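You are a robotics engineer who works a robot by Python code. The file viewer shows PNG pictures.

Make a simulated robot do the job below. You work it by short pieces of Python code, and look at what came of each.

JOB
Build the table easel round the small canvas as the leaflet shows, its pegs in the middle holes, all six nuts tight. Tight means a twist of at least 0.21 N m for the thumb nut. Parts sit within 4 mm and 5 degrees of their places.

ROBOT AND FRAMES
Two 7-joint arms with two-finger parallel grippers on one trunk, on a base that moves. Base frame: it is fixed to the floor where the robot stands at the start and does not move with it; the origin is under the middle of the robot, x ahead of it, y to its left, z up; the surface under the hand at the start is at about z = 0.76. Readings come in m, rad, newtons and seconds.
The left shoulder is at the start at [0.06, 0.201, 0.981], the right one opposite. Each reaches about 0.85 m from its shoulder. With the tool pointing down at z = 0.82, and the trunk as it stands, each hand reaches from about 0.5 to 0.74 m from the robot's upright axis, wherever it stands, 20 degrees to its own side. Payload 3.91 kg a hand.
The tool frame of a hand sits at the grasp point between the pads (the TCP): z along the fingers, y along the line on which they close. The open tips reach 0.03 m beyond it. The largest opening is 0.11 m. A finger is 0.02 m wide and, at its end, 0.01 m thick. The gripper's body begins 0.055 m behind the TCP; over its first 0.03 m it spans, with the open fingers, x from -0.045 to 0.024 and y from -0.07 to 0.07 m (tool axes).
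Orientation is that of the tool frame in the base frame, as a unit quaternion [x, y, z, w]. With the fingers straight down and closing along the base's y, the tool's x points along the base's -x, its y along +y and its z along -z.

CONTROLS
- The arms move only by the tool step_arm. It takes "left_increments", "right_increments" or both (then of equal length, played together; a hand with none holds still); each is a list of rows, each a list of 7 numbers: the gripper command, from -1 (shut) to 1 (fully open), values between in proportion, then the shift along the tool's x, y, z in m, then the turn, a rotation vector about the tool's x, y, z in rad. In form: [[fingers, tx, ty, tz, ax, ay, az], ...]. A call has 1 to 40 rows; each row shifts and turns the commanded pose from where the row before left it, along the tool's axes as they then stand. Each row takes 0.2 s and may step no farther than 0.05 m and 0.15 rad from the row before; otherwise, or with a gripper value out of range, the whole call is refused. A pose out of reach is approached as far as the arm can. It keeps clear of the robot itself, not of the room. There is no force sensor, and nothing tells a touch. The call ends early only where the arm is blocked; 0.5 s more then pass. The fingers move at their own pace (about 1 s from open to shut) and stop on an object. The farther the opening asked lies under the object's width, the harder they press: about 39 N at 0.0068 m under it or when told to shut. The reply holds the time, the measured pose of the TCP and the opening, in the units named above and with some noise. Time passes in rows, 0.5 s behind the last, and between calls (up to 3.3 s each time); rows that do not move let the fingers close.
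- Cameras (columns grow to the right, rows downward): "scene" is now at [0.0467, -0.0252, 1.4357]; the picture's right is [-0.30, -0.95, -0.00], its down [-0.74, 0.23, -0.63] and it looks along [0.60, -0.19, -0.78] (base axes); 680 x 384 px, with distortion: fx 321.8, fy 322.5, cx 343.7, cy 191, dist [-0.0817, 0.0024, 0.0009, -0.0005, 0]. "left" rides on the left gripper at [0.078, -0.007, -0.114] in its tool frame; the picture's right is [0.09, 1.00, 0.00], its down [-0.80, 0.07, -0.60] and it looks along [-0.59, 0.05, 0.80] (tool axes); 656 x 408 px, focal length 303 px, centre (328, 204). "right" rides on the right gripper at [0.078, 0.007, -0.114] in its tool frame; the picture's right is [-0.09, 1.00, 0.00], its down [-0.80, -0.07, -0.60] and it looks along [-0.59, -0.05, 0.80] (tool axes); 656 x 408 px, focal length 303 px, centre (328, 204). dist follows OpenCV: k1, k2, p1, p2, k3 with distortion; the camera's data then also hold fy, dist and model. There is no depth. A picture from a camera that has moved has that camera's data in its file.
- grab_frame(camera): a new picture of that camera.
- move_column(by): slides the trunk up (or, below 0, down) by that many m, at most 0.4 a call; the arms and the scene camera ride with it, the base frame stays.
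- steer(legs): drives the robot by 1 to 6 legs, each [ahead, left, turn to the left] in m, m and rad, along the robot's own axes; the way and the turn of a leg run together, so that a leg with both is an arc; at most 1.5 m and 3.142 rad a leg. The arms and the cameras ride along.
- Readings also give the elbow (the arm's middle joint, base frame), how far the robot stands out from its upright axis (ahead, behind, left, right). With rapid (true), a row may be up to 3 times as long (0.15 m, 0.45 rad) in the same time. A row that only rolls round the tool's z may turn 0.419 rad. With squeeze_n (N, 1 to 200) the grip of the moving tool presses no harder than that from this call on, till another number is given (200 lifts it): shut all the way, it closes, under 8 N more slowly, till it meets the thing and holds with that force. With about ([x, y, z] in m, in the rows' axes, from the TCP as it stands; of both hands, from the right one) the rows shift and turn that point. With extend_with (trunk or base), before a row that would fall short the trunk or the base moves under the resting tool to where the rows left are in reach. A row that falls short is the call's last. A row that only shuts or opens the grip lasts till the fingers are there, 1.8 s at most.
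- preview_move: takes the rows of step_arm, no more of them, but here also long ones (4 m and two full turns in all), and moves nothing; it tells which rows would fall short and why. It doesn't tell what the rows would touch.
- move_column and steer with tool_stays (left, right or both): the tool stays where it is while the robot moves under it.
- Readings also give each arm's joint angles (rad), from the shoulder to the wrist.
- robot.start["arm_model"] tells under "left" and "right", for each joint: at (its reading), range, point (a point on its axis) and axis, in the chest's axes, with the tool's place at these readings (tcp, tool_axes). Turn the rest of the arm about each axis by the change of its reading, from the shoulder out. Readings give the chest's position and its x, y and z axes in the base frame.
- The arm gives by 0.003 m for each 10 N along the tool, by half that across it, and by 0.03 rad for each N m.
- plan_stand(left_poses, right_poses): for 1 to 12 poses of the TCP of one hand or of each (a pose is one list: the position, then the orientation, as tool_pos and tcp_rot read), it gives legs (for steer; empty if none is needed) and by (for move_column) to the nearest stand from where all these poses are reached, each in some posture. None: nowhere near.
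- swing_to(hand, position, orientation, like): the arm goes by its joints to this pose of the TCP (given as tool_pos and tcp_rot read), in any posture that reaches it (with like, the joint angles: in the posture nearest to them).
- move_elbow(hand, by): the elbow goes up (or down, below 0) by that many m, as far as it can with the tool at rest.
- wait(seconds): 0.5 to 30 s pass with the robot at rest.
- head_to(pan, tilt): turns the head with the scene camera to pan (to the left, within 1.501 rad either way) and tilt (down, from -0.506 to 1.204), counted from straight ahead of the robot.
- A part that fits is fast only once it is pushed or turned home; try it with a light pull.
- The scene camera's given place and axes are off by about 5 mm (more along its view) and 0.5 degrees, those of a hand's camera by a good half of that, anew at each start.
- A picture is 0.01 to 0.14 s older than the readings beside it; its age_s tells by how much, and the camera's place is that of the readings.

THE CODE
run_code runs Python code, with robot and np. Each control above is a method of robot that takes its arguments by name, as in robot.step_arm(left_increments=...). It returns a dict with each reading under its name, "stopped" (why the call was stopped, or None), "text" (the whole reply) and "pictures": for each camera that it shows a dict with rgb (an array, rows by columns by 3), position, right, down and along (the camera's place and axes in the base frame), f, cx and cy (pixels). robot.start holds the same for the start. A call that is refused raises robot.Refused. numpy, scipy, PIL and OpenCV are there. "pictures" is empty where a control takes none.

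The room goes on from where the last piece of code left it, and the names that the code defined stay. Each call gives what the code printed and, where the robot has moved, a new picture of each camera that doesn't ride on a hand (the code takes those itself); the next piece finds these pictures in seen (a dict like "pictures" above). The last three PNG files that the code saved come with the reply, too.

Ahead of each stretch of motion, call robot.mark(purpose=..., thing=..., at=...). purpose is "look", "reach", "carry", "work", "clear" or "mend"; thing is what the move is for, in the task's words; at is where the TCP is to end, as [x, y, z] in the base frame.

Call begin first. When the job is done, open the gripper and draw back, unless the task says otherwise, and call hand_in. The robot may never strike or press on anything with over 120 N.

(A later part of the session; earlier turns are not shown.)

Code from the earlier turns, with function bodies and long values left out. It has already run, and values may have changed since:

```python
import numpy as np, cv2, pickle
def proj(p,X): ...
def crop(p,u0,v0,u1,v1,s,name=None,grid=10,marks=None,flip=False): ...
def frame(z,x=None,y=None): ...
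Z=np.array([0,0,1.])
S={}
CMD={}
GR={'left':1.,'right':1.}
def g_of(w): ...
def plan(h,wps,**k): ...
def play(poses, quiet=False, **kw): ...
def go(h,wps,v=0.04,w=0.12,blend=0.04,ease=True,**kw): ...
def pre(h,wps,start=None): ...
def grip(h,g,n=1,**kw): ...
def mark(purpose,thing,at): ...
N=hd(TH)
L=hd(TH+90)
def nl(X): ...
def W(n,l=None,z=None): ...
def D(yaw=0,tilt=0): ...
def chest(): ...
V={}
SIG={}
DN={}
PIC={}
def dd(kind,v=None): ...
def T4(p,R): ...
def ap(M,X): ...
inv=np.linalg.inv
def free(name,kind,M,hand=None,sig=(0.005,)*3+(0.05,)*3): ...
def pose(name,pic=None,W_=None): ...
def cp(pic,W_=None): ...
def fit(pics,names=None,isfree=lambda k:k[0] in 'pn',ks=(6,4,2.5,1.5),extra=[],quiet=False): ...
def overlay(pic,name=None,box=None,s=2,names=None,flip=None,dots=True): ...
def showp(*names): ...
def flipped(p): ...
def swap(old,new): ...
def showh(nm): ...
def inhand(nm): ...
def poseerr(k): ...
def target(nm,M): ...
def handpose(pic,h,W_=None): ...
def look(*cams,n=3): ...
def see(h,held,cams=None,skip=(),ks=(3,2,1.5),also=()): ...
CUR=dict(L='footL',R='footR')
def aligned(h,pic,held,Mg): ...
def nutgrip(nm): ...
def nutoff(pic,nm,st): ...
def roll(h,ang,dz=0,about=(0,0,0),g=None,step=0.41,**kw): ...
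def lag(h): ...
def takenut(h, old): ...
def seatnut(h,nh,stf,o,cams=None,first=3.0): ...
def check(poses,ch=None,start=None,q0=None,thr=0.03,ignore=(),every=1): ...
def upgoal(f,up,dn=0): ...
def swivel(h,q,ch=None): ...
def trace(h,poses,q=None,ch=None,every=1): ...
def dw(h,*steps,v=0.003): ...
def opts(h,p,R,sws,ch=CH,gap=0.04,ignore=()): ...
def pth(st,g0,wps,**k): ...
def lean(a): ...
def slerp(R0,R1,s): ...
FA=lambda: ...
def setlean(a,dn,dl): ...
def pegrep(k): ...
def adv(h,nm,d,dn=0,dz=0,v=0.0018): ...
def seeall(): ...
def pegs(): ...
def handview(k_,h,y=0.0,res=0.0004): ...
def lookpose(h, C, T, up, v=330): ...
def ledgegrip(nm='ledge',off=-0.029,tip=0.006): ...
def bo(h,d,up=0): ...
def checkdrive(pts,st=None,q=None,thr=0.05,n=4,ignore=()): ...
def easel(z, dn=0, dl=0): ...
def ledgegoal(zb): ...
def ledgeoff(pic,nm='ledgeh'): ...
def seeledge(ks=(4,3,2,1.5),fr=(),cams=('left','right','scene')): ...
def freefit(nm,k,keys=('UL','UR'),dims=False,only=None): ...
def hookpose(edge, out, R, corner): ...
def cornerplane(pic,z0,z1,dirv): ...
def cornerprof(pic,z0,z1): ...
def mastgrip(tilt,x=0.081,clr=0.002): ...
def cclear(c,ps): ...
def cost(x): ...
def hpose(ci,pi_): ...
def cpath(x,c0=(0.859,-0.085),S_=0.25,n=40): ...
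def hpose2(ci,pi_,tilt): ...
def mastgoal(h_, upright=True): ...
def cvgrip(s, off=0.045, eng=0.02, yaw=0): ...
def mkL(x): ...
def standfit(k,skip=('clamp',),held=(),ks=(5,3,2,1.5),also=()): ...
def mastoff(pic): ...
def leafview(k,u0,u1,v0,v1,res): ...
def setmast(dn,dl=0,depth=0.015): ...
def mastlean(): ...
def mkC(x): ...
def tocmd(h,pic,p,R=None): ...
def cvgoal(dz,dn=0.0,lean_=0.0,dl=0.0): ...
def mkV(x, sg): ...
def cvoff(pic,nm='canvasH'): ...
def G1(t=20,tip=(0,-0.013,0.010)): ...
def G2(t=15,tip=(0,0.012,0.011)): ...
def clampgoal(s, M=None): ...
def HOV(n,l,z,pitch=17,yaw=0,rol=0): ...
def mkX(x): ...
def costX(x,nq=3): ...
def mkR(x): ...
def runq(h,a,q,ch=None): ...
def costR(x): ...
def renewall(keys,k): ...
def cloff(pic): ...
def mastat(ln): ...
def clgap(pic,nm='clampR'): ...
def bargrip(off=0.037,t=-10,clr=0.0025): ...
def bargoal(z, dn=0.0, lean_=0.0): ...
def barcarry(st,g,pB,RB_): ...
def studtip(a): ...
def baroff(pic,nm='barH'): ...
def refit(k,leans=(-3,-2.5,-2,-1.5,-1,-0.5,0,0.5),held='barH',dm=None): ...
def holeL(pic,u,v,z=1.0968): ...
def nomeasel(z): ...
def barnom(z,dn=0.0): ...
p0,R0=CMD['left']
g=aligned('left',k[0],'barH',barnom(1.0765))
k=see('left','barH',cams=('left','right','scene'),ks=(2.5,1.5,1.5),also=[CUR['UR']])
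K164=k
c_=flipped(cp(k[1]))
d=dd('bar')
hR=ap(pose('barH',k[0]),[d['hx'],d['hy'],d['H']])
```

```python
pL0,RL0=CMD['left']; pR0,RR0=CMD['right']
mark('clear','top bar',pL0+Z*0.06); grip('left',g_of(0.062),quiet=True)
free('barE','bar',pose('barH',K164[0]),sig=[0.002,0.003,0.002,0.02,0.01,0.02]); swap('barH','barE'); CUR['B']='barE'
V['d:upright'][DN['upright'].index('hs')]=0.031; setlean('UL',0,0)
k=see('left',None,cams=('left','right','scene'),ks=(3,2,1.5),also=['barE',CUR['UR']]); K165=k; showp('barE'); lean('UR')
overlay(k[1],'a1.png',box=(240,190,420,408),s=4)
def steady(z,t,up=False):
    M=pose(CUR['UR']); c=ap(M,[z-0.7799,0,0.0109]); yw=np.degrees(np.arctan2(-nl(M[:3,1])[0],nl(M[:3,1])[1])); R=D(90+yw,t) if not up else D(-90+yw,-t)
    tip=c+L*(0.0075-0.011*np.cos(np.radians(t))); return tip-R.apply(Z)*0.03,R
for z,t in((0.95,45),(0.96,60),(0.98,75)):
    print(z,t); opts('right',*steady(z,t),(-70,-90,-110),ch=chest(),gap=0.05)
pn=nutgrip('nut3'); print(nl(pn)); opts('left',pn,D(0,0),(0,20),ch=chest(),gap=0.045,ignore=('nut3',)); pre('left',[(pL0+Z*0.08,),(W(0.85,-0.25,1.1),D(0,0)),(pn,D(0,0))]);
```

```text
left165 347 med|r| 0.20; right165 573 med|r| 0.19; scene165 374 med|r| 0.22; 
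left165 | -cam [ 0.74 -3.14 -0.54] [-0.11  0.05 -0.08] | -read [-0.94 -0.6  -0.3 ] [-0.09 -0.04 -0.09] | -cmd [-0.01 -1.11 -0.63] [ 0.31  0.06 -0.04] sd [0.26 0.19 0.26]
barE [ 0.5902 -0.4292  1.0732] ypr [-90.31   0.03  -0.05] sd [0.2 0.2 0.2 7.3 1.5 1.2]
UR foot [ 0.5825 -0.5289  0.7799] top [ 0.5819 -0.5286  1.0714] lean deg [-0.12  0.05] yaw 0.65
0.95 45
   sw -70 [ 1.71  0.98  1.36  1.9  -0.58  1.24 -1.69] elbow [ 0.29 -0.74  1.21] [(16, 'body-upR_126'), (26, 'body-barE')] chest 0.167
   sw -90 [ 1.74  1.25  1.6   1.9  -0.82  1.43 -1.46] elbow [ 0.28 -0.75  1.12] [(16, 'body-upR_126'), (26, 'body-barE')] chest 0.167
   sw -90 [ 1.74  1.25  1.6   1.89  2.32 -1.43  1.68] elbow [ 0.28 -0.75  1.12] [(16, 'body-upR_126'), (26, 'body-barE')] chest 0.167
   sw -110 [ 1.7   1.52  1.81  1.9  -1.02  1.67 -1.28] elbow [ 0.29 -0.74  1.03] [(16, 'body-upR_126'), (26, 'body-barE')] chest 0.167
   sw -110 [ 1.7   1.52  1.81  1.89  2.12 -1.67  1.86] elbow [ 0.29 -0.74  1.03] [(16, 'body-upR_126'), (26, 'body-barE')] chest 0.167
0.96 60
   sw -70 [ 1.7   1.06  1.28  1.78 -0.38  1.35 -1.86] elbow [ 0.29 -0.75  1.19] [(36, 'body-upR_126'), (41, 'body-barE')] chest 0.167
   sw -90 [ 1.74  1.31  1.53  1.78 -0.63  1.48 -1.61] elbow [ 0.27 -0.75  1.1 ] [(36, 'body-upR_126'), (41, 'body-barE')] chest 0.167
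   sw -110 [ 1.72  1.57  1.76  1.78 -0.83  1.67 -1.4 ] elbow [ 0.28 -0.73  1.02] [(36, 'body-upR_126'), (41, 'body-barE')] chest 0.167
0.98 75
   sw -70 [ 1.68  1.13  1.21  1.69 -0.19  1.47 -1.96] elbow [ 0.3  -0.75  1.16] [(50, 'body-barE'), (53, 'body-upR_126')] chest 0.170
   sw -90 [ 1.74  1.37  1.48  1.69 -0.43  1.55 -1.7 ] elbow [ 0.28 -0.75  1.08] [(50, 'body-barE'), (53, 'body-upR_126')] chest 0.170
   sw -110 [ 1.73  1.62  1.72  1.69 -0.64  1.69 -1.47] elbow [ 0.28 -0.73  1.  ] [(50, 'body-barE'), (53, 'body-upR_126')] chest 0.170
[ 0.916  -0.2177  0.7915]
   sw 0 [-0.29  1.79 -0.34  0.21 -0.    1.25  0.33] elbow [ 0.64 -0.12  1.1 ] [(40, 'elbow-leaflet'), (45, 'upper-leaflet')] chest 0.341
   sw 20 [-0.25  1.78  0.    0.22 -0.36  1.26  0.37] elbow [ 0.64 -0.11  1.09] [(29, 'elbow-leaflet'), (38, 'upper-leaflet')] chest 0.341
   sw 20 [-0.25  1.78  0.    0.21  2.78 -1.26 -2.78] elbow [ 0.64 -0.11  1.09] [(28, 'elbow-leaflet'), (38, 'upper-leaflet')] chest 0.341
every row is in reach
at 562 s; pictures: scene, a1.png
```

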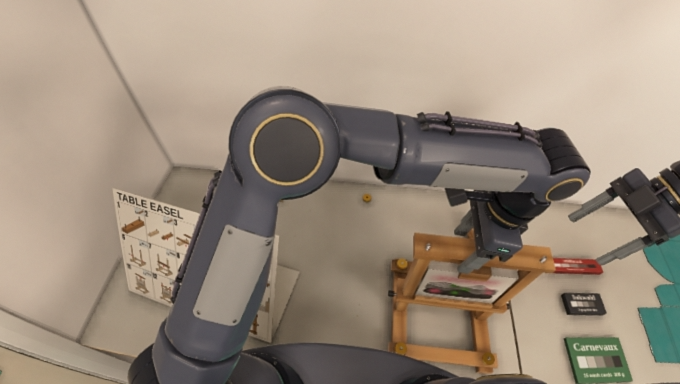

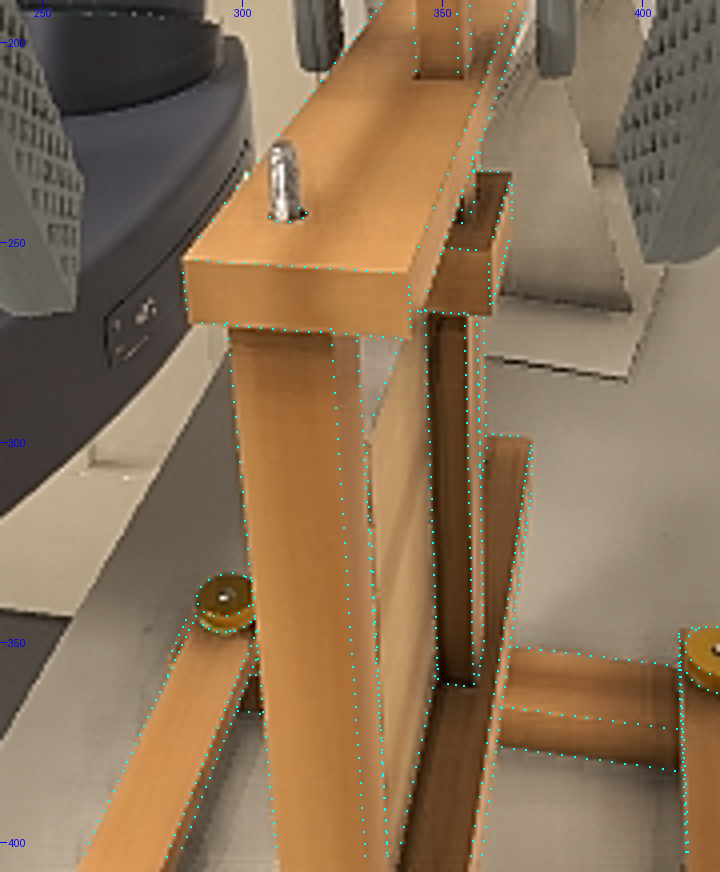

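```python
ps_,Rs_=steady(0.95,45)
aR=plan('right',[(W(0.60,-0.635,1.07),slerp(RR0,Rs_,0.6),g_of(0.05)),(ps_-Rs_.apply(Z)*0.04,Rs_)],v=0.02,w=0.06,blend=0.04)
hov=pn+W(-0.005,0,0.035)
aL=plan('left',[(pL0+W(0,0.005,0.06),),(W(0.72,-0.30,1.15),D(-50,-5)),(W(0.86,-0.23,0.98),D(-8,0),g_of(0.045)),(hov,D(0,0))],v=0.04,w=0.13,blend=0.06)
q=check({'left':aL+pth(aL[-1],g_of(0.045),[(pn,)],v=0.015),'right':aR},thr=0.06); trace('left',aL,None,None,3); trace('right',aR+pth(aR[-1],0,[(ps_,)],v=0.015),None,None,3);
```

```text
rows 25 ik err 0.0001 {'left': ([-0.24, 1.78, 0.11, 0.22, -0.48, 1.26, 0.38], [0.64, -0.11, 1.09]), 'right': ([1.75, 1.06, 1.53, 1.81, 2.5, -1.43, 1.52], [0.28, -0.75, 1.19])}
   l-table 3@24; l.finger-barE 8@0; l.finger-nut3 9@23; r.finger-upR_126 18@10; l-backwall 20@24; l.finger-mastE_122 21@0; l.elbow-leaflet 25@24; r.body-barE 33@10; l.upper-leaflet 35@24; r.finger-canvasE_123 38@10; l.finger-upL_125 39@4; r.body-upR_126 45@10; l.finger-clampE_124 45@0; r.finger-barE 46@2; l.fore-leaflet 54@24; l.body-mastE_122 55@0
  0 [-0.78  0.97  0.49  1.23 -0.6   1.55 -0.24] 34 0.0000 [ 0.52 -0.13  1.38]
  3 [-0.72  0.9   0.46  1.15 -0.55  1.63 -0.18] 33 0.0000 [ 0.52 -0.1   1.39]
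  6 [-0.59  0.88  0.37  1.11 -0.51  1.59 -0.01] 32 0.0000 [ 0.53 -0.08  1.38]
  9 [-0.48  0.96  0.27  1.08 -0.5   1.44  0.18] 30 0.0000 [ 0.56 -0.06  1.36]
  12 [-0.37  1.12  0.17  0.97 -0.49  1.28  0.38] 27 0.0000 [ 0.6  -0.06  1.31]
  15 [-0.3   1.37  0.12  0.75 -0.49  1.19  0.46] 26 0.0000 [ 0.63 -0.08  1.23]
  18 [-0.25  1.63  0.11  0.43 -0.48  1.21  0.43] 26 0.0000 [ 0.65 -0.1   1.14]
  0 [ 1.52  0.83  1.66  1.45  2.6  -1.86  1.43] -80 0.0000 [ 0.34 -0.73  1.26]
  3 [ 1.62  0.91  1.63  1.52  2.57 -1.75  1.42] -80 0.0000 [ 0.32 -0.74  1.23]
  6 [ 1.7   0.99  1.59  1.65  2.54 -1.6   1.46] -79 0.0000 [ 0.29 -0.75  1.21]
  9 [ 1.75  1.05  1.54  1.8   2.51 -1.44  1.52] -79 0.0000 [ 0.28 -0.75  1.19]
  12 [ 1.75  1.07  1.52  1.83  2.49 -1.4   1.53] -79 0.0001 [ 0.28 -0.75  1.18]
  15 [ 1.73  1.1   1.48  1.89  2.45 -1.33  1.56] -79 0.0001 [ 0.28 -0.75  1.17]
  16 [ 1.73  1.1   1.47  1.89  2.44 -1.32  1.56] -79 0.0000 [ 0.28 -0.75  1.17]
at 562 s; pictures: none, as the robot has not moved
```

```python
mark('reach','thumb nut',pn)
play({'left':aL,'right':aR}); print(swivel('left',S['left_q']),nl(S['r']['left_elbow']),S['r']['chest position'])
k=see('left',None,cams=('left','right','scene'),ks=(4,2.5,1.5),also=['nut3',CUR['UR']]); K166=k; showp('nut3'); lean('UR'); poseerr(k[1])
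overlay(k[0],'a0.png',s=1); overlay(k[1],'a1.png',s=2)
```

```text
left pos [ 0.768  -0.5348  0.8277] err mm [0.1 1.6 1.2] rot err deg [0.25 0.07 0.07] gap 0.0452 q [-0.26  1.62  0.08  0.45 -0.45  1.2   0.43] t 566.2
right pos [ 0.3304 -0.7532  0.9985] err mm [ 0.3 -1.4 -1. ] rot err deg [-0.03  0.14  0.1 ] gap 0.0495 q [ 1.76  1.06  1.53  1.81  2.5  -1.43  1.52] t 566.2
24.169841422141243 [ 0.6492 -0.0956  1.1464] [0.1651, -0.2986, 1.1317]
left166 63 med|r| 0.15; right166 580 med|r| 0.22; scene166 496 med|r| 0.22; 
left166 | -cam [ 0.86 -0.92 -0.04] [-0.02 -0.01 -0.05] | -read [ 0.36 -0.6   0.76] [-0.12 -0.15 -0.04] | -cmd [-0.1   0.95  1.94] [0.09 0.01 0.03] sd [0.49 0.49 0.61]
nut3 [ 0.9154 -0.2183  0.758 ] ypr [-0.  0.  0.] sd [0.5 0.5 0.1]
UR foot [ 0.5824 -0.5286  0.7802] top [ 0.5826 -0.5294  1.0717] lean deg [ 0.04 -0.15] yaw 0.88
right166 | -cam [ 0.45 -1.23 -0.05] [-0.06 -0.04  0.01] | -read [-0.63 -0.31 -1.28] [0.11 0.04 0.05] | -cmd [ 0.13 -1.5  -2.32] [0.04 0.15 0.14] sd [0.12 0.12 0.3 ]
at 566 s; pictures: scene, a0.png, a1.png
```

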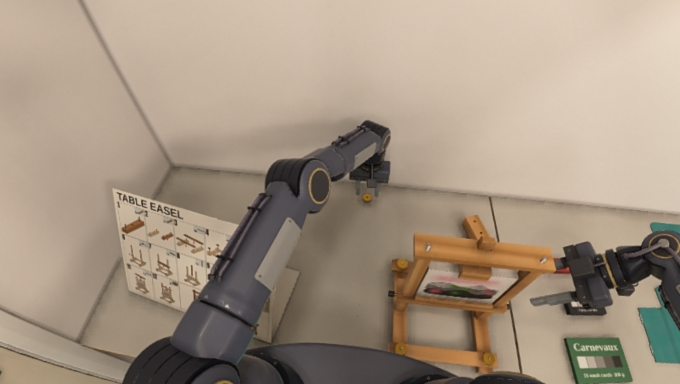

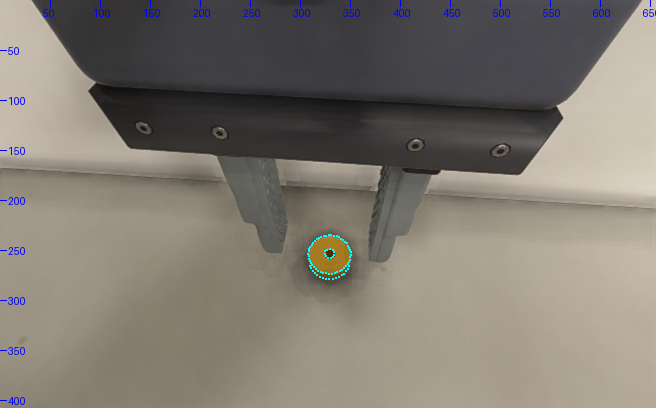

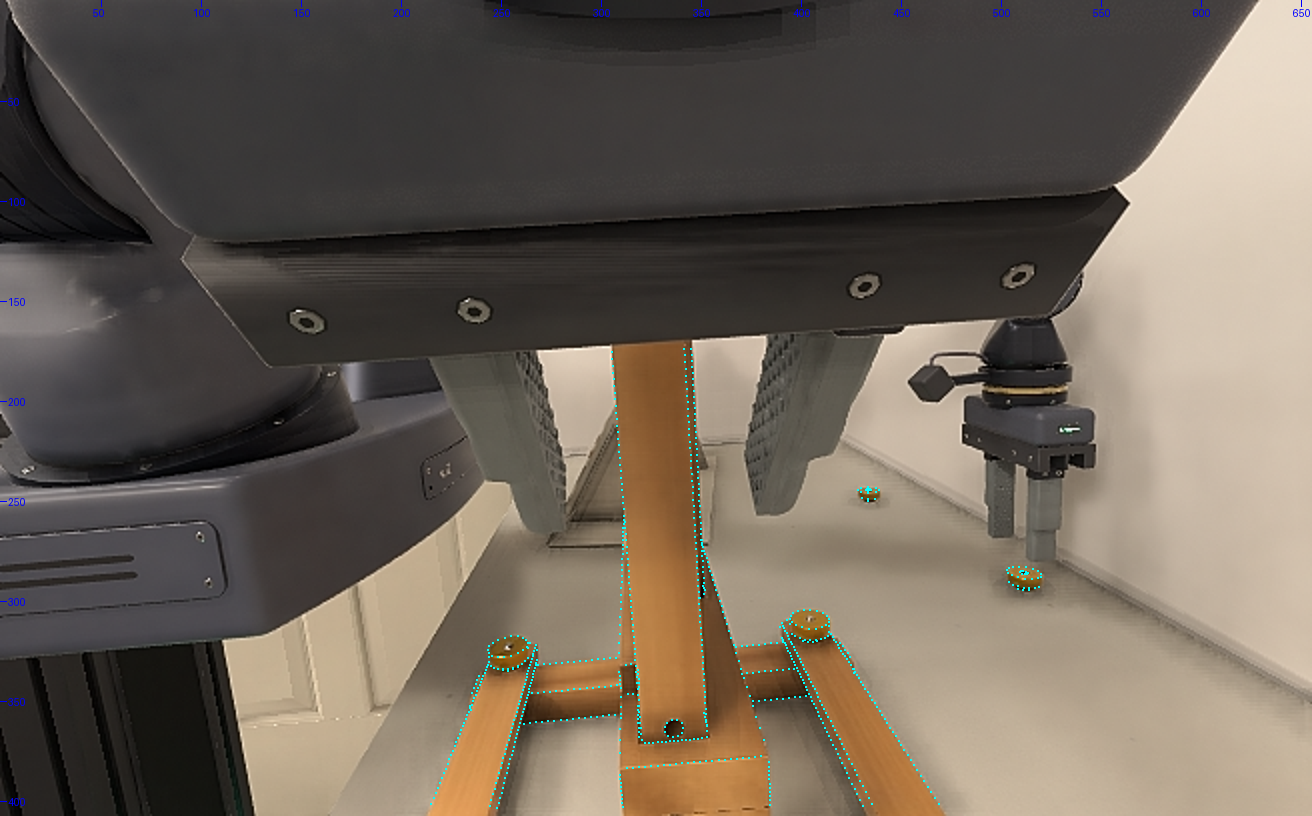

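```python
pn=nutgrip('nut3'); pc,Rc=tocmd('left',k[0],pn+Z*0.0003,D(0,0))
ps_,Rs_=steady(0.95,45); ps2,Rs2=tocmd('right',k[1],ps_,D(90.3,45))
aL=plan('left',[(pc+Z*0.015,Rc),(pc,)],v=0.01,blend=0.01); aR=plan('right',[(ps2-Rs_.apply(Z)*0.025,Rs2),(ps2,)],v=0.011,blend=0.011)
check({'left':aL,'right':aR},thr=0.035)
play({'left':aL,'right':aR},quiet=True); print(nl(S['r']['left_elbow']),S['r']['chest position'])
k=see('left',None,cams=('left','right','scene'),ks=(4,2.5,1.5),also=[CUR['UR']]); K167=k
print('nut in left',ap(inv(handpose(k[0],'left')),pose('nut3')[:3,3])*1000); print('upright in right',ap(inv(handpose(k[1],'right')),ap(pose(CUR['UR']),[0.17,0,0.0109]))*1000)
overlay(k[0],'a0.png',box=(250,160,410,300),s=4); overlay(k[1],'a1.png',s=1)
```

```text
rows 5 ik err 0.0001 {'left': ([-0.25, 1.78, 0.08, 0.22, -0.44, 1.25, 0.38], [0.64, -0.11, 1.09]), 'right': ([1.74, 1.1, 1.48, 1.9, 2.45, -1.32, 1.56], [0.28, -0.75, 1.18])}
   l-table 2@4; l.finger-nut3 8@4; r.finger-upR_126 14@3; r.body-upR_126 15@4; r.finger-canvasE_123 16@4; l-backwall 20@3; r.body-barE 24@4; l.elbow-leaflet 26@4
[ 0.6422 -0.1038  1.1004] [0.1649, -0.2985, 1.1318]
left167 79 med|r| 0.36; right167 640 med|r| 0.21; scene167 484 med|r| 0.22; 
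left167 | -cam [-0.42 -1.34 -1.2 ] [-0.02  0.   -0.05] | -read [-0.14 -0.78 -0.36] [-0.07  0.03 -0.03] | -cmd [-0.24  1.45 -0.24] [0.13 0.05 0.07] sd [0.34 0.13 0.54]
nut in left [-0.1624 -0.5178 31.6186]
upright in right [ 0.6533 -0.9618 31.5338]
at 568 s; pictures: scene, a0.png, a1.png
```

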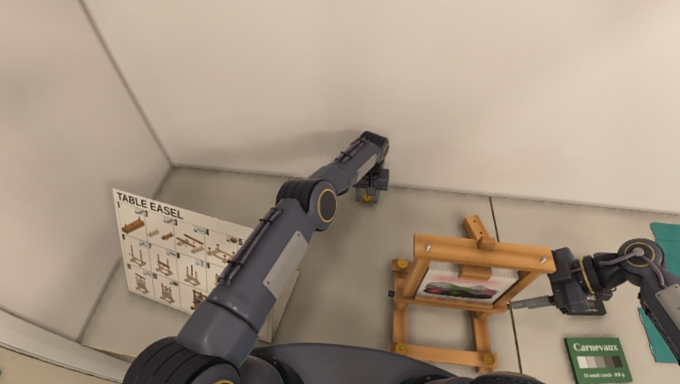

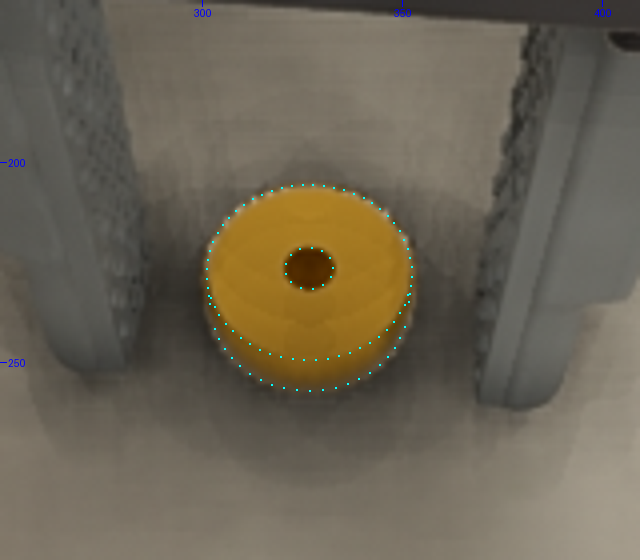

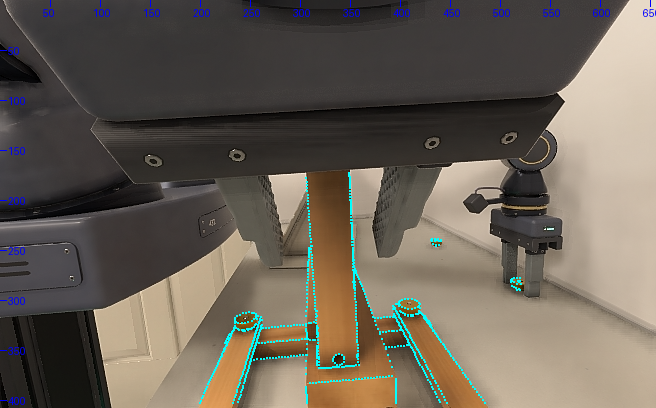

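```python
pR0,RR0=CMD['right']; pL0,RL0=CMD['left']
play({'right':[(pR0+N*0.001,RR0,GR['right'])]+[(pR0+N*0.001,RR0,-1)],'left':[(pL0,RL0,GR['left']),(pL0,RL0,-1)]},squeeze_n=30)
NH=takenut('left','nut3'); showh(NH)
k=see('right',None,cams=('right','scene'),ks=(3,2,1.5),also=[CUR['UR'],'barE']); lean('UR'); showp('barE'); K169=k
def studtop(a):
    d=dd('bar'); return ap(pose(CUR['B']),[d['hx']*(1 if a=='R' else -1),d['hy'],d['H']+0.0157])
sR=studtop('R'); print(nl(sR))
zN=inhand(NH)[2,3]; hov=sR+Z*(zN+0.012); p0,R0=CMD['left']
aL=plan('left',[(p0+W(-0.005,0,0.04),),(W(0.84,-0.25,1.02),D(10,0)),(W(0.72,-0.35,1.19),D(35,0)),(hov+W(0.01,0.02,0.04),D(62,0)),(hov,D(70,0))],v=0.04,w=0.13,blend=0.05)
check({'left':aL},thr=0.06); trace('left',aL,None,None,3);
```

```text
right pos [ 0.3399 -0.7249  0.9729] err mm [-2.  -0.1 -0.9] rot err deg [0.1  0.08 0.15] gap 0.0216 q [ 1.74  1.09  1.47  1.9   2.45 -1.31  1.56] t 569.3
left pos [ 0.7732 -0.5385  0.7895] err mm [ 1.7  1.  -0.4] rot err deg [0.24 0.18 0.1 ] gap 0.0254 q [-0.24  1.78  0.08  0.23 -0.44  1.25  0.38] t 569.3
left168 68 med|r| 0.35; 
left168 | -cam [ 0.09 -1.04 -0.81] [-0.02  0.   -0.05] | -read [-0.83  0.89 -0.11] [ 0.16 -0.22 -0.05] | -cmd [ 0.4   2.47 -0.49] [0.32 0.03 0.06] sd [0.68 0.68 0.61]
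nut in hand [ 0.7316 -0.3269 31.3706]
nut3h in hand [ 0.73  0.   31.37] axes [[-1.0, 0.0, -0.0], [0.0, 1.0, 0.0], [0.0, 0.0, -1.0]] moved [0. 0. 0. 0. 0. 0.] sd [0.]
right169 570 med|r| 0.22; scene169 478 med|r| 0.20; 
right169 | -cam [-0.3  -1.62  0.77] [-0.04  0.03  0.01] | -read [ 1.1  -0.55 -0.28] [ 0.02 -0.02  0.06] | -cmd [-0.73 -1.36 -1.18] [0.08 0.09 0.21] sd [0.09 0.09 0.26]
UR foot [ 0.5824 -0.5285  0.7802] top [ 0.5829 -0.5302  1.0717] lean deg [ 0.09 -0.33] yaw 0.55
barE [ 0.5903 -0.4294  1.0739] ypr [-90.56  -0.22   0.1 ] sd [ 0.7  0.8  1.4 15.5  7.1  5.1]
[ 0.5822 -0.5292  1.1035]
rows 20 ik err 0.0002 {'left': ([-1.15, 1.23, -0.02, 0.62, -0.12, 1.61, 2.36], [0.45, -0.25, 1.34])}
   nut3h-upR_126 13@19; nut3h-table 16@0; l.finger-upR_126 17@19; l-table 17@0; l-backwall 22@0; nut3h-barE 28@19; l.finger-barE 29@19; l.elbow-leaflet 44@0; l.finger-mastE_122 48@16; l.upper-leaflet 51@0; nut3h-mastE_122 53@16; nut3h-backwall 56@0; arms 57@19
  0 [-0.25  1.71  0.08  0.32 -0.44  1.23  0.4 ] 24 0.0000 [ 0.64 -0.1   1.12]
  3 [-0.33  1.36  0.07  0.77 -0.43  1.18  0.61] 23 0.0000 [ 0.63 -0.09  1.24]
  6 [-0.44  1.12  0.07  0.94 -0.39  1.28  0.79] 22 0.0000 [ 0.59 -0.08  1.32]
  9 [-0.61  0.98  0.05  0.99 -0.33  1.4   1.12] 19 0.0000 [ 0.55 -0.1   1.36]
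  12 [-0.8   0.93  0.04  0.9  -0.26  1.58  1.46] 17 0.0000 [ 0.51 -0.12  1.39]
  15 [-1.    1.03  0.01  0.79 -0.19  1.62  1.89] 12 0.0000 [ 0.48 -0.18  1.38]
  18 [-1.15  1.21 -0.02  0.61 -0.13  1.64  2.3 ] 8 0.0000 [ 0.45 -0.24  1.34]
  19 [-1.15  1.23 -0.02  0.62 -0.12  1.61  2.36] 7 0.0002 [ 0.45 -0.25  1.34]
at 569 s; pictures: scene
```

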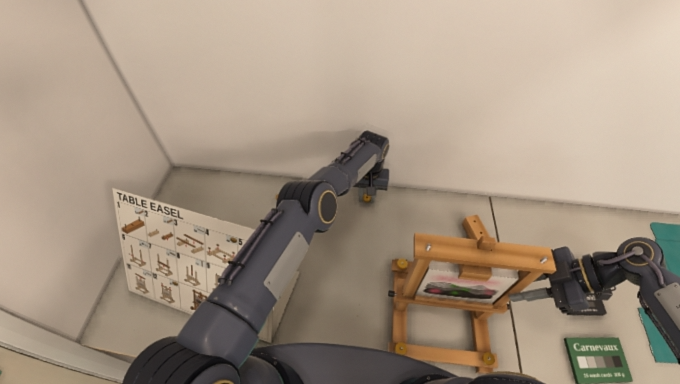

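```python
fin=sR+Z*(0.0335-0.0157); rl=pth(aL[-1],-1,[(fin,)],v=0.01)+[(fin,D(70-a,0),g_of(0.04)) for a in np.arange(10,330,10)]
q=check({'left':aL+rl},thr=0.06)
mark('carry','thumb nut',sR+Z*zN)
play({'left':aL})
k=look('left','right','scene'); K170=k; SIG['p:barE']=np.array([0.002,0.003,0.001,0.01,0.005,0.02])
fit(k,isfree=lambda q:q[0]=='n' or q in('p:barE','p:'+NH),ks=(4,2.5,1.5)); poseerr(k[0]); showp('barE'); showh(NH)
o=nutoff(k[0],NH,studtop('R')); overlay(k[0],'a0.png',box=(230,150,430,330),s=5)
```

```text
rows 59 ik err 0.0006 {'left': ([-0.9, 1.33, 0.82, 0.7, -0.88, 1.67, -2.97], [0.53, -0.22, 1.3])}
   nut3h-barE 2@58; nut3h-upR_126 3@38; l.finger-barE 3@30; l.finger-upR_126 9@23; nut3h-table 16@0; l-table 17@0; l-backwall 22@0; arms 29@31; l.elbow-leaflet 44@0; l.finger-mastE_122 44@32; nut3h-other arm 45@28; l.upper-leaflet 51@0; nut3h-mastE_122 53@16; nut3h-backwall 56@0
left pos [ 0.3483 -0.706   1.1471] err mm [ 0.6 -0.2  0.3] rot err deg [ 0.1   0.05 -0.24] gap 0.0254 q [-1.14  1.22  0.03  0.64 -0.16  1.61  2.37] t 573.9
left170 343 med|r| 0.22; right170 562 med|r| 0.22; scene170 211 med|r| 0.23; 
left170 | -cam [ 0.97 -0.96 -0.37] [ 0.    0.07 -0.09] | -read [-0.33  0.93  0.18] [-0.01  0.06  0.06] | -cmd [0.28 0.91 0.44] [ 0.07  0.14 -0.18] sd [0.36 0.25 0.3 ]
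barE [ 0.5912 -0.4289  1.0731] ypr [-90.41   0.06   0.1 ] sd [0.4 0.4 0.7 9.  4.3 3.4]
nut3h in hand [ 0.85 -0.   31.44] axes [[-1.0, 0.0, 0.0014], [-0.0, 1.0, -0.0], [-0.0014, -0.0, -1.0]] moved [-0.11 -0.   -0.07  0.04  1.39  0.  ] sd [0.24 0.08 0.35 2.94 9.23 0.01]
nut - stud tip [-1.26 -0.14 13.65] tilt [0.17 0.01]
at 574 s; pictures: scene, a0.png
```

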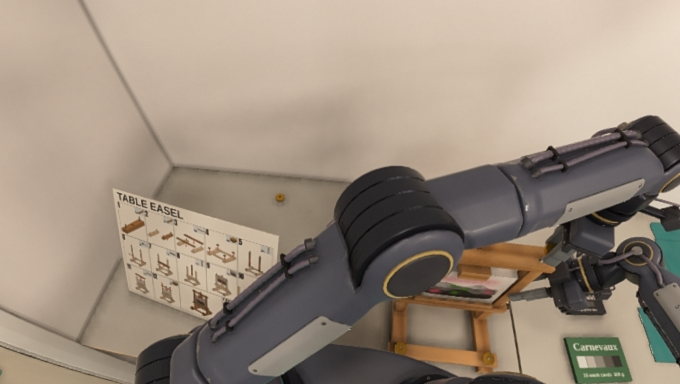

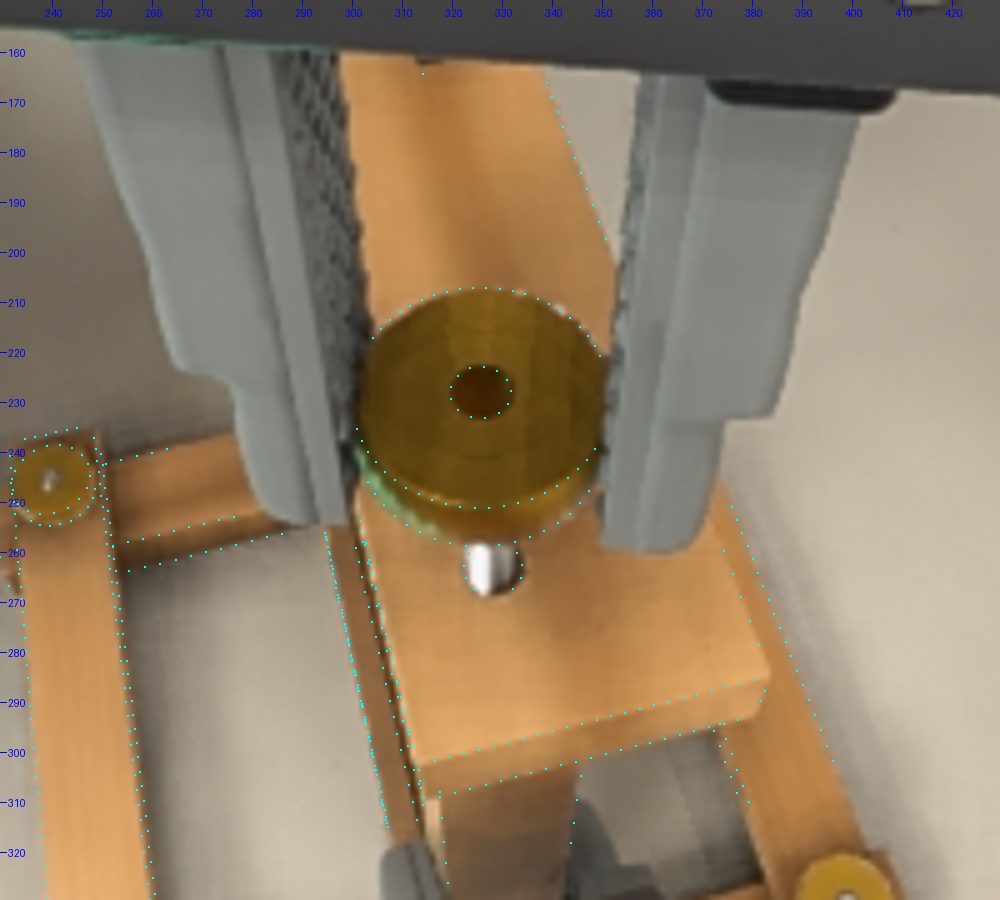

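```python
stR=lambda: studtop('R')-N*0.0006
o=nutoff(k[0],NH,stR())
mark('work','thumb nut onto the right top stud',stR()+Z*0.018)
k,o2=seatnut('left',NH,stR,o,cams=('left','right'),first=3.5); overlay(k[0],'a0.png',box=(270,190,390,300),s=7)
```

```text
nut - stud tip [-0.66 -0.14 13.65] tilt [0.17 0.01]
left171 314 med|r| 0.25; right171 565 med|r| 0.22; 
left171 | -cam [ 0.32 -0.44 -0.85] [-0.04  0.03 -0.07] | -read [-0.94  1.96  0.5 ] [ 0.03 -0.08 -0.13] | -cmd [ 0.23  1.08 -0.39] [ 0.11  0.16 -0.21] sd [0.15 0.12 0.29]
nut - stud tip [-0.13  0.17 -4.33] tilt [ 0.19 -0.04]
at 576 s; pictures: scene, a0.png
```

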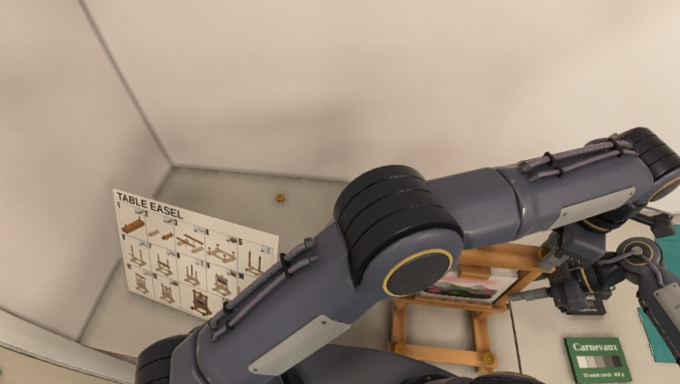

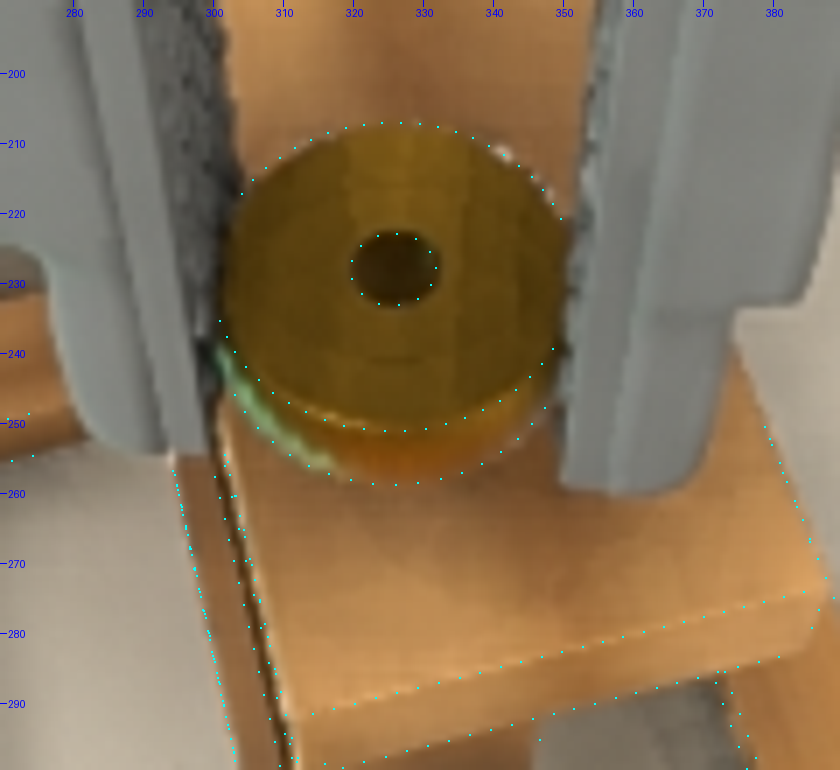

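```python
play({'left':dw('left',(0,0,-7.2),v=0.0025)},quiet=True)
k=see('left',None,cams=('left','right'),ks=(3,2,1.5)); o=nutoff(k[0],NH,stR()); overlay(k[0],'a0.png',box=(270,190,390,300),s=6)
print(robot.preview_move(left_increments=[[-1,0,0,0,0,0,0.4]]*14)['text'])
```

```text
left172 306 med|r| 0.23; right172 565 med|r| 0.22; 
left172 | -cam [ 0.12 -0.27  0.06] [ 0.05  0.   -0.06] | -read [-0.76  1.28 -0.76] [ 0.1  -0.07 -0.16] | -cmd [0.38 1.57 0.14] [ 0.1   0.25 -0.25] sd [0.15 0.11 0.28]
nut - stud tip [ -0.03   0.66 -10.99] tilt [ 0.28 -0.02]
every row is in reach
at 577 s; pictures: scene, a0.png
```

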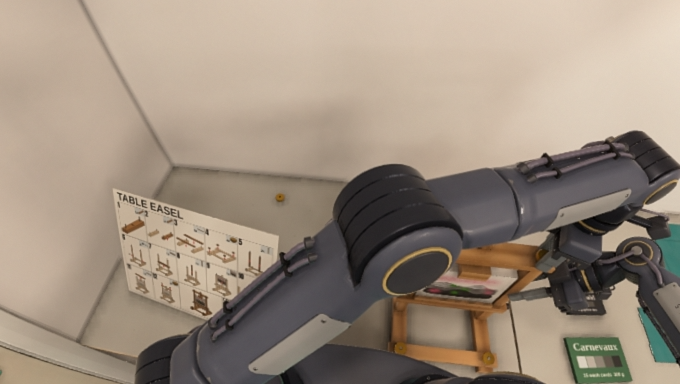

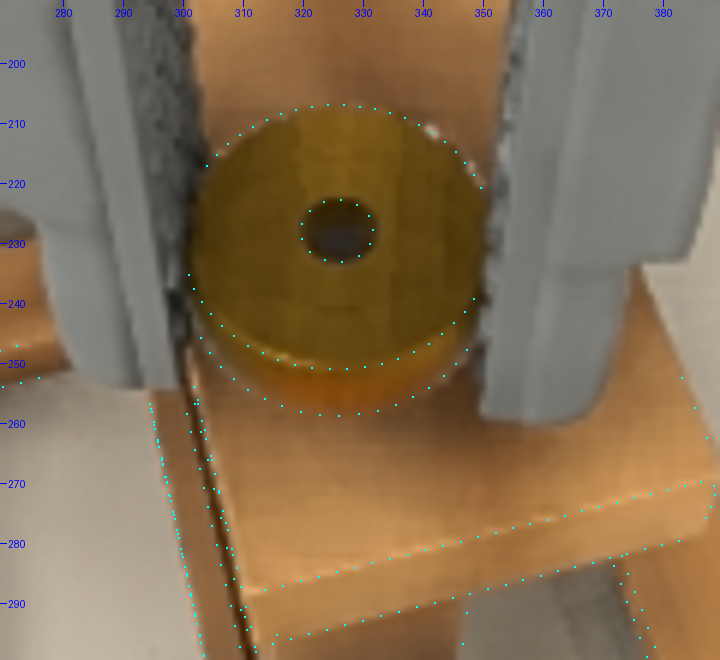

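```python
import inspect
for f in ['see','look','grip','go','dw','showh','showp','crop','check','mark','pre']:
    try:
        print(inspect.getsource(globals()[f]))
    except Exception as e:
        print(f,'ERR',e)
from PIL import Image
a=robot.grab_frame(camera='left')['pictures']['left']['rgb']; b=robot.grab_frame(camera='scene')['pictures']['scene']['rgb']
Image.fromarray(a).resize((1312,816),Image.LANCZOS).save('l.png'); Image.fromarray(b).resize((1360,768),Image.LANCZOS).save('s.png')
print(CMD['left'][0],S['left'][0],S['left_q'])
```

```text
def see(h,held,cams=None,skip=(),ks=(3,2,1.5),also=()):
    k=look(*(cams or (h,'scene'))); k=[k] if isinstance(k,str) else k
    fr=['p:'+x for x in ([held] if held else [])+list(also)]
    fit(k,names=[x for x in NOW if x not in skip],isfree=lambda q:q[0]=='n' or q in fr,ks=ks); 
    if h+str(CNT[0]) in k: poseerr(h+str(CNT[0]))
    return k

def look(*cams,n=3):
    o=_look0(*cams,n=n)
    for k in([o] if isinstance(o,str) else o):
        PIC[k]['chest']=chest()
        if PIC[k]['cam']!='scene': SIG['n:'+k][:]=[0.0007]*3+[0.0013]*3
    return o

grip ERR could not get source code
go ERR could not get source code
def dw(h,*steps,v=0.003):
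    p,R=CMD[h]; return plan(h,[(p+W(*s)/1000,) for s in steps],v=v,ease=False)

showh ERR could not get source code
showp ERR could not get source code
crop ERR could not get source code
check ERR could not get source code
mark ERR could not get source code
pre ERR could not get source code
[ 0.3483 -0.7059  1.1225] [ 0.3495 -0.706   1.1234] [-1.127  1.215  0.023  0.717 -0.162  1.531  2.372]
at 577 s; pictures: l.png, s.png
```

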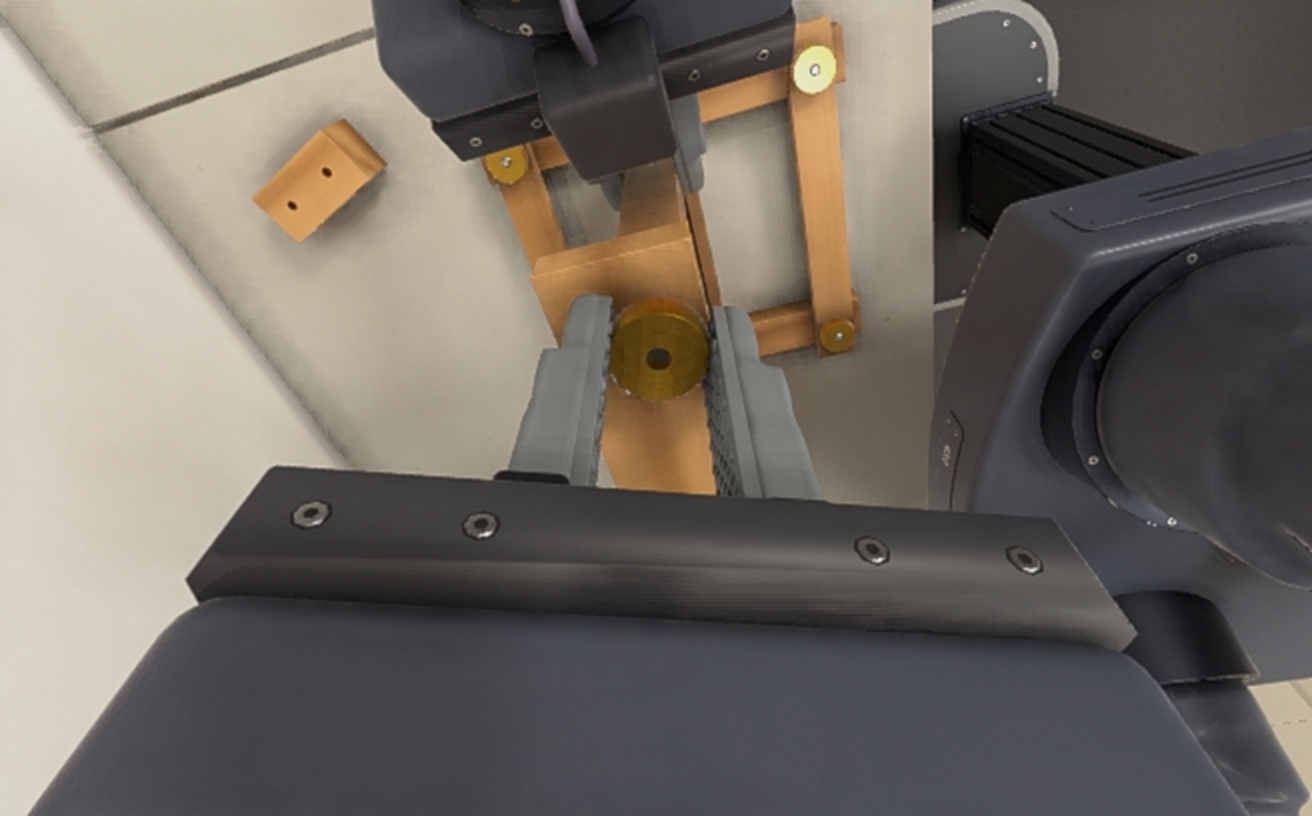

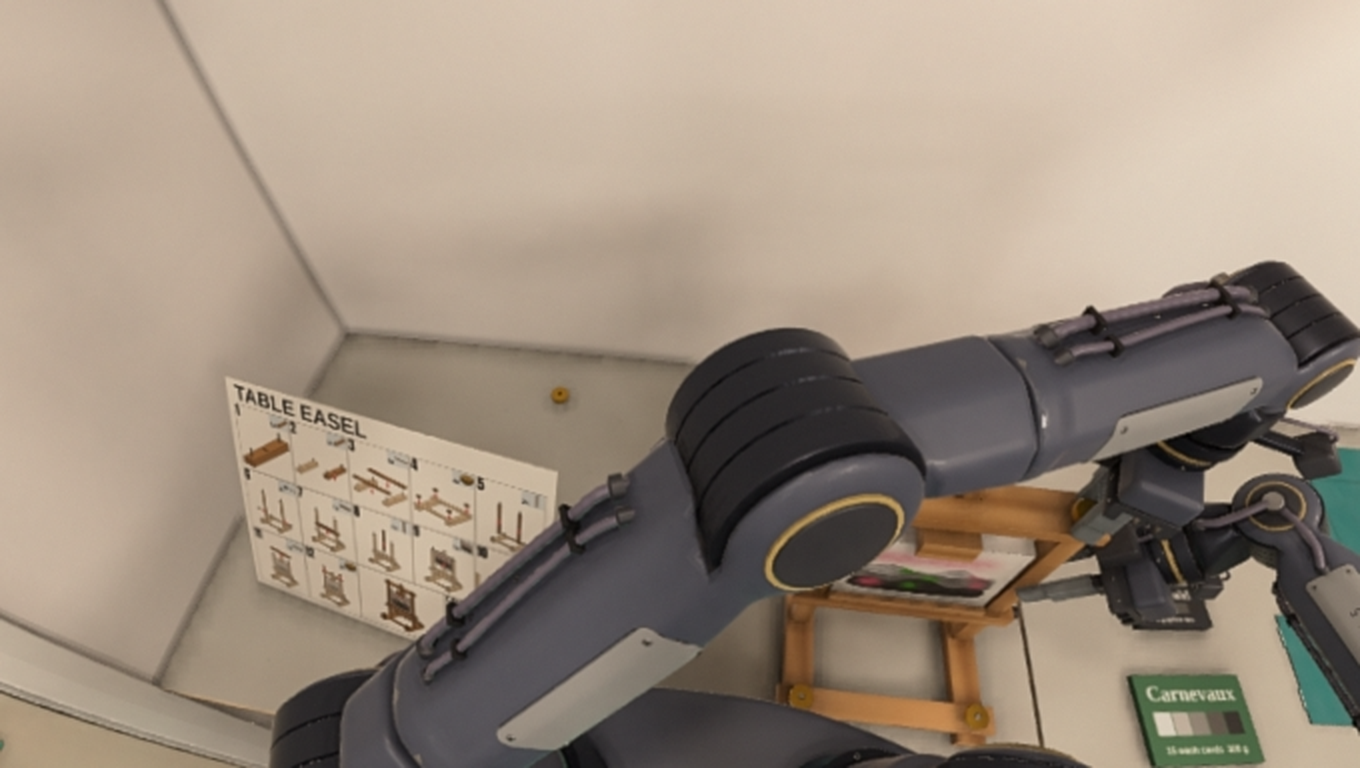

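```python
print(dd('nut'))
robot.mark(purpose='work',thing='thumb nut on the right top stud',at=(CMD['left'][0]-Z*0.0015).tolist())
lag('left')
r=roll('left',5.6,dz=0.0015,about=(0.00085,0,0))
lag('left')
k=look('left'); print(k)
a=PIC[k]['rgb'] if 'rgb' in PIC[k] else None
print(PIC[k].keys())
print(CMD['left'][0],S['left'][0],S['left_q'])
a=robot.grab_frame(camera='left')['pictures']['left']['rgb']; Image.fromarray(a).resize((1312,816),Image.LANCZOS).save('l.png')
```

```text
{'r': np.float64(0.013303279848408756), 'h': np.float64(0.00842370880086558), 'hc': np.float64(0.0051931441117327335), 'rc': np.float64(0.007), 'rh': np.float64(0.003130946152499854)}
left lag deg cam -0.18 read -0.09 q7 2.372 pos err [0.3 1.8 0.1] gap 0.0254 t 576.8
left lag deg cam 0.11 read 0.09 q7 -2.986 pos err [-0.8  0.9  1.3] gap 0.0254 t 580.0
left173
dict_keys(['cam', 'stand', 'parts', 'tool', 'gap', 'cmd', 'read', 'q', 'chest'])
[ 0.3478 -0.7056  1.121 ] [ 0.3485 -0.7052  1.1227] [-0.894  1.318  0.808  0.716 -0.866  1.663 -2.986]
at 580 s; pictures: scene, l.png
```

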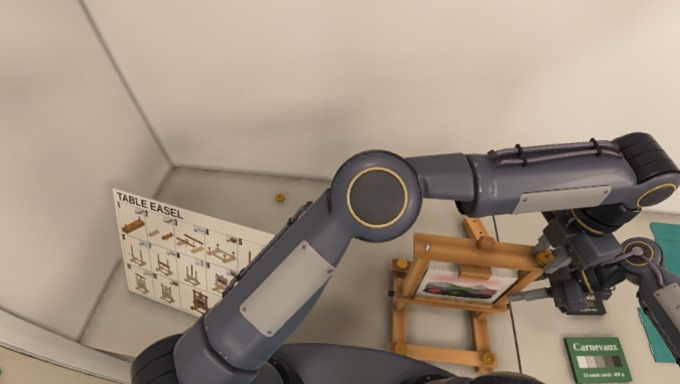

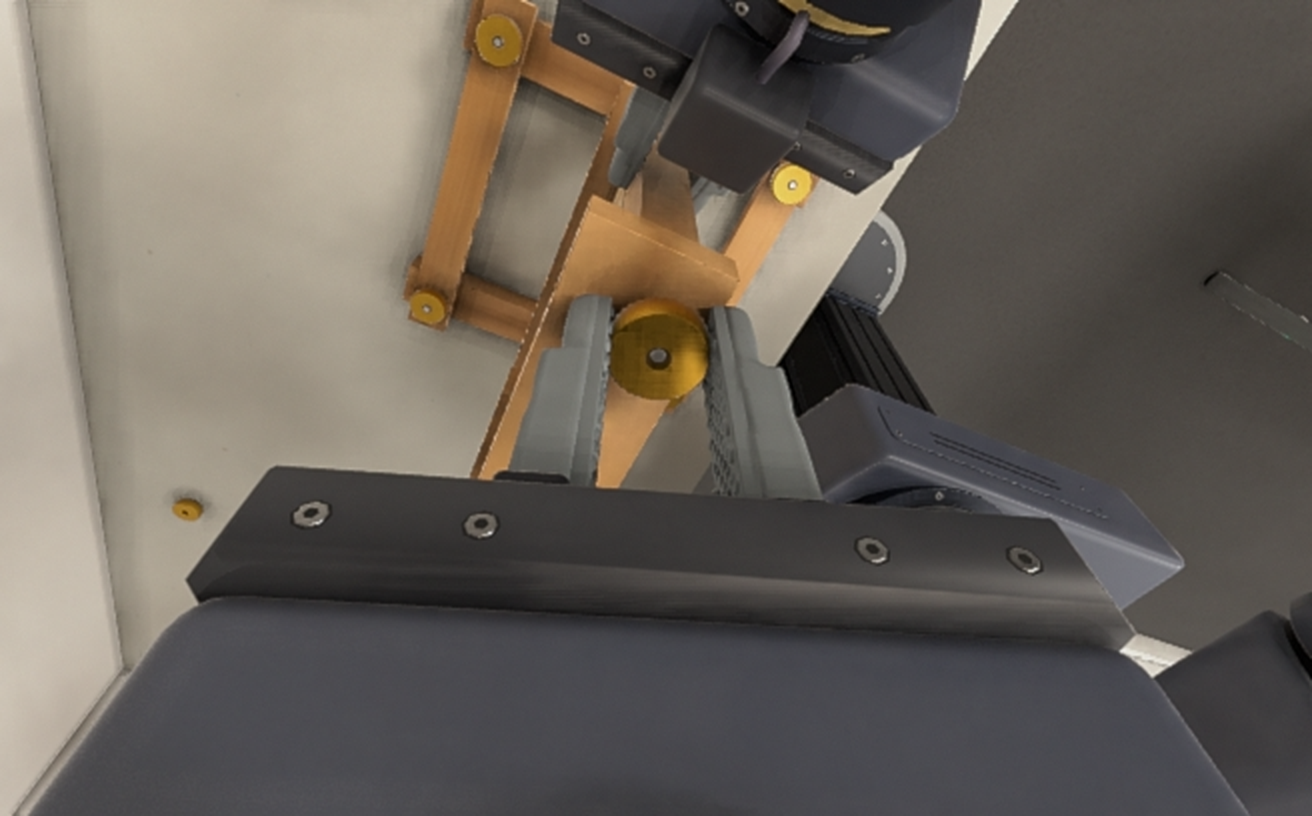

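```python
print(robot.start['arm_model']['left'][6] if isinstance(robot.start['arm_model']['left'],list) else robot.start['arm_model']['left'].keys())
def stroke(h,back,fwd,sq=30):
    grip(h,g_of(0.04),quiet=True)
    r=roll(h,-back)
    if r['stopped']: return None
    lag(h); print(S[h+'_q'])
    grip(h,-1,quiet=True,squeeze_n=sq)
    b=lag(h)
    if fwd>0:
        r=roll(h,fwd); x=lag(h); print(S[h+'_q'], S[h][0])
        return x
stroke('left',5.6,5.5)
a=robot.grab_frame(camera='left')['pictures']['left']['rgb']; Image.fromarray(a).resize((1312,816),Image.LANCZOS).save('l.png')
```

```text
dict_keys(['at', 'range', 'point', 'axis', 'slides', 'tcp', 'tool_axes'])
left lag deg cam 0.02 read -0.09 q7 2.374 pos err [ 0.6  2.6 -0.6] gap 0.04 t 584.7
[-1.133  1.216  0.012  0.719 -0.152  1.532  2.374]
left lag deg cam -0.10 read -0.19 q7 2.374 pos err [0.1 2.6 0.9] gap 0.0257 t 586.0
left lag deg cam 0.30 read 0.19 q7 -2.882 pos err [-1.   2.4 -0.6] gap 0.0252 t 589.1
[-0.89   1.309  0.792  0.735 -0.852  1.648 -2.882] [ 0.3481 -0.7053  1.1203]
at 589 s; pictures: scene, l.png
```

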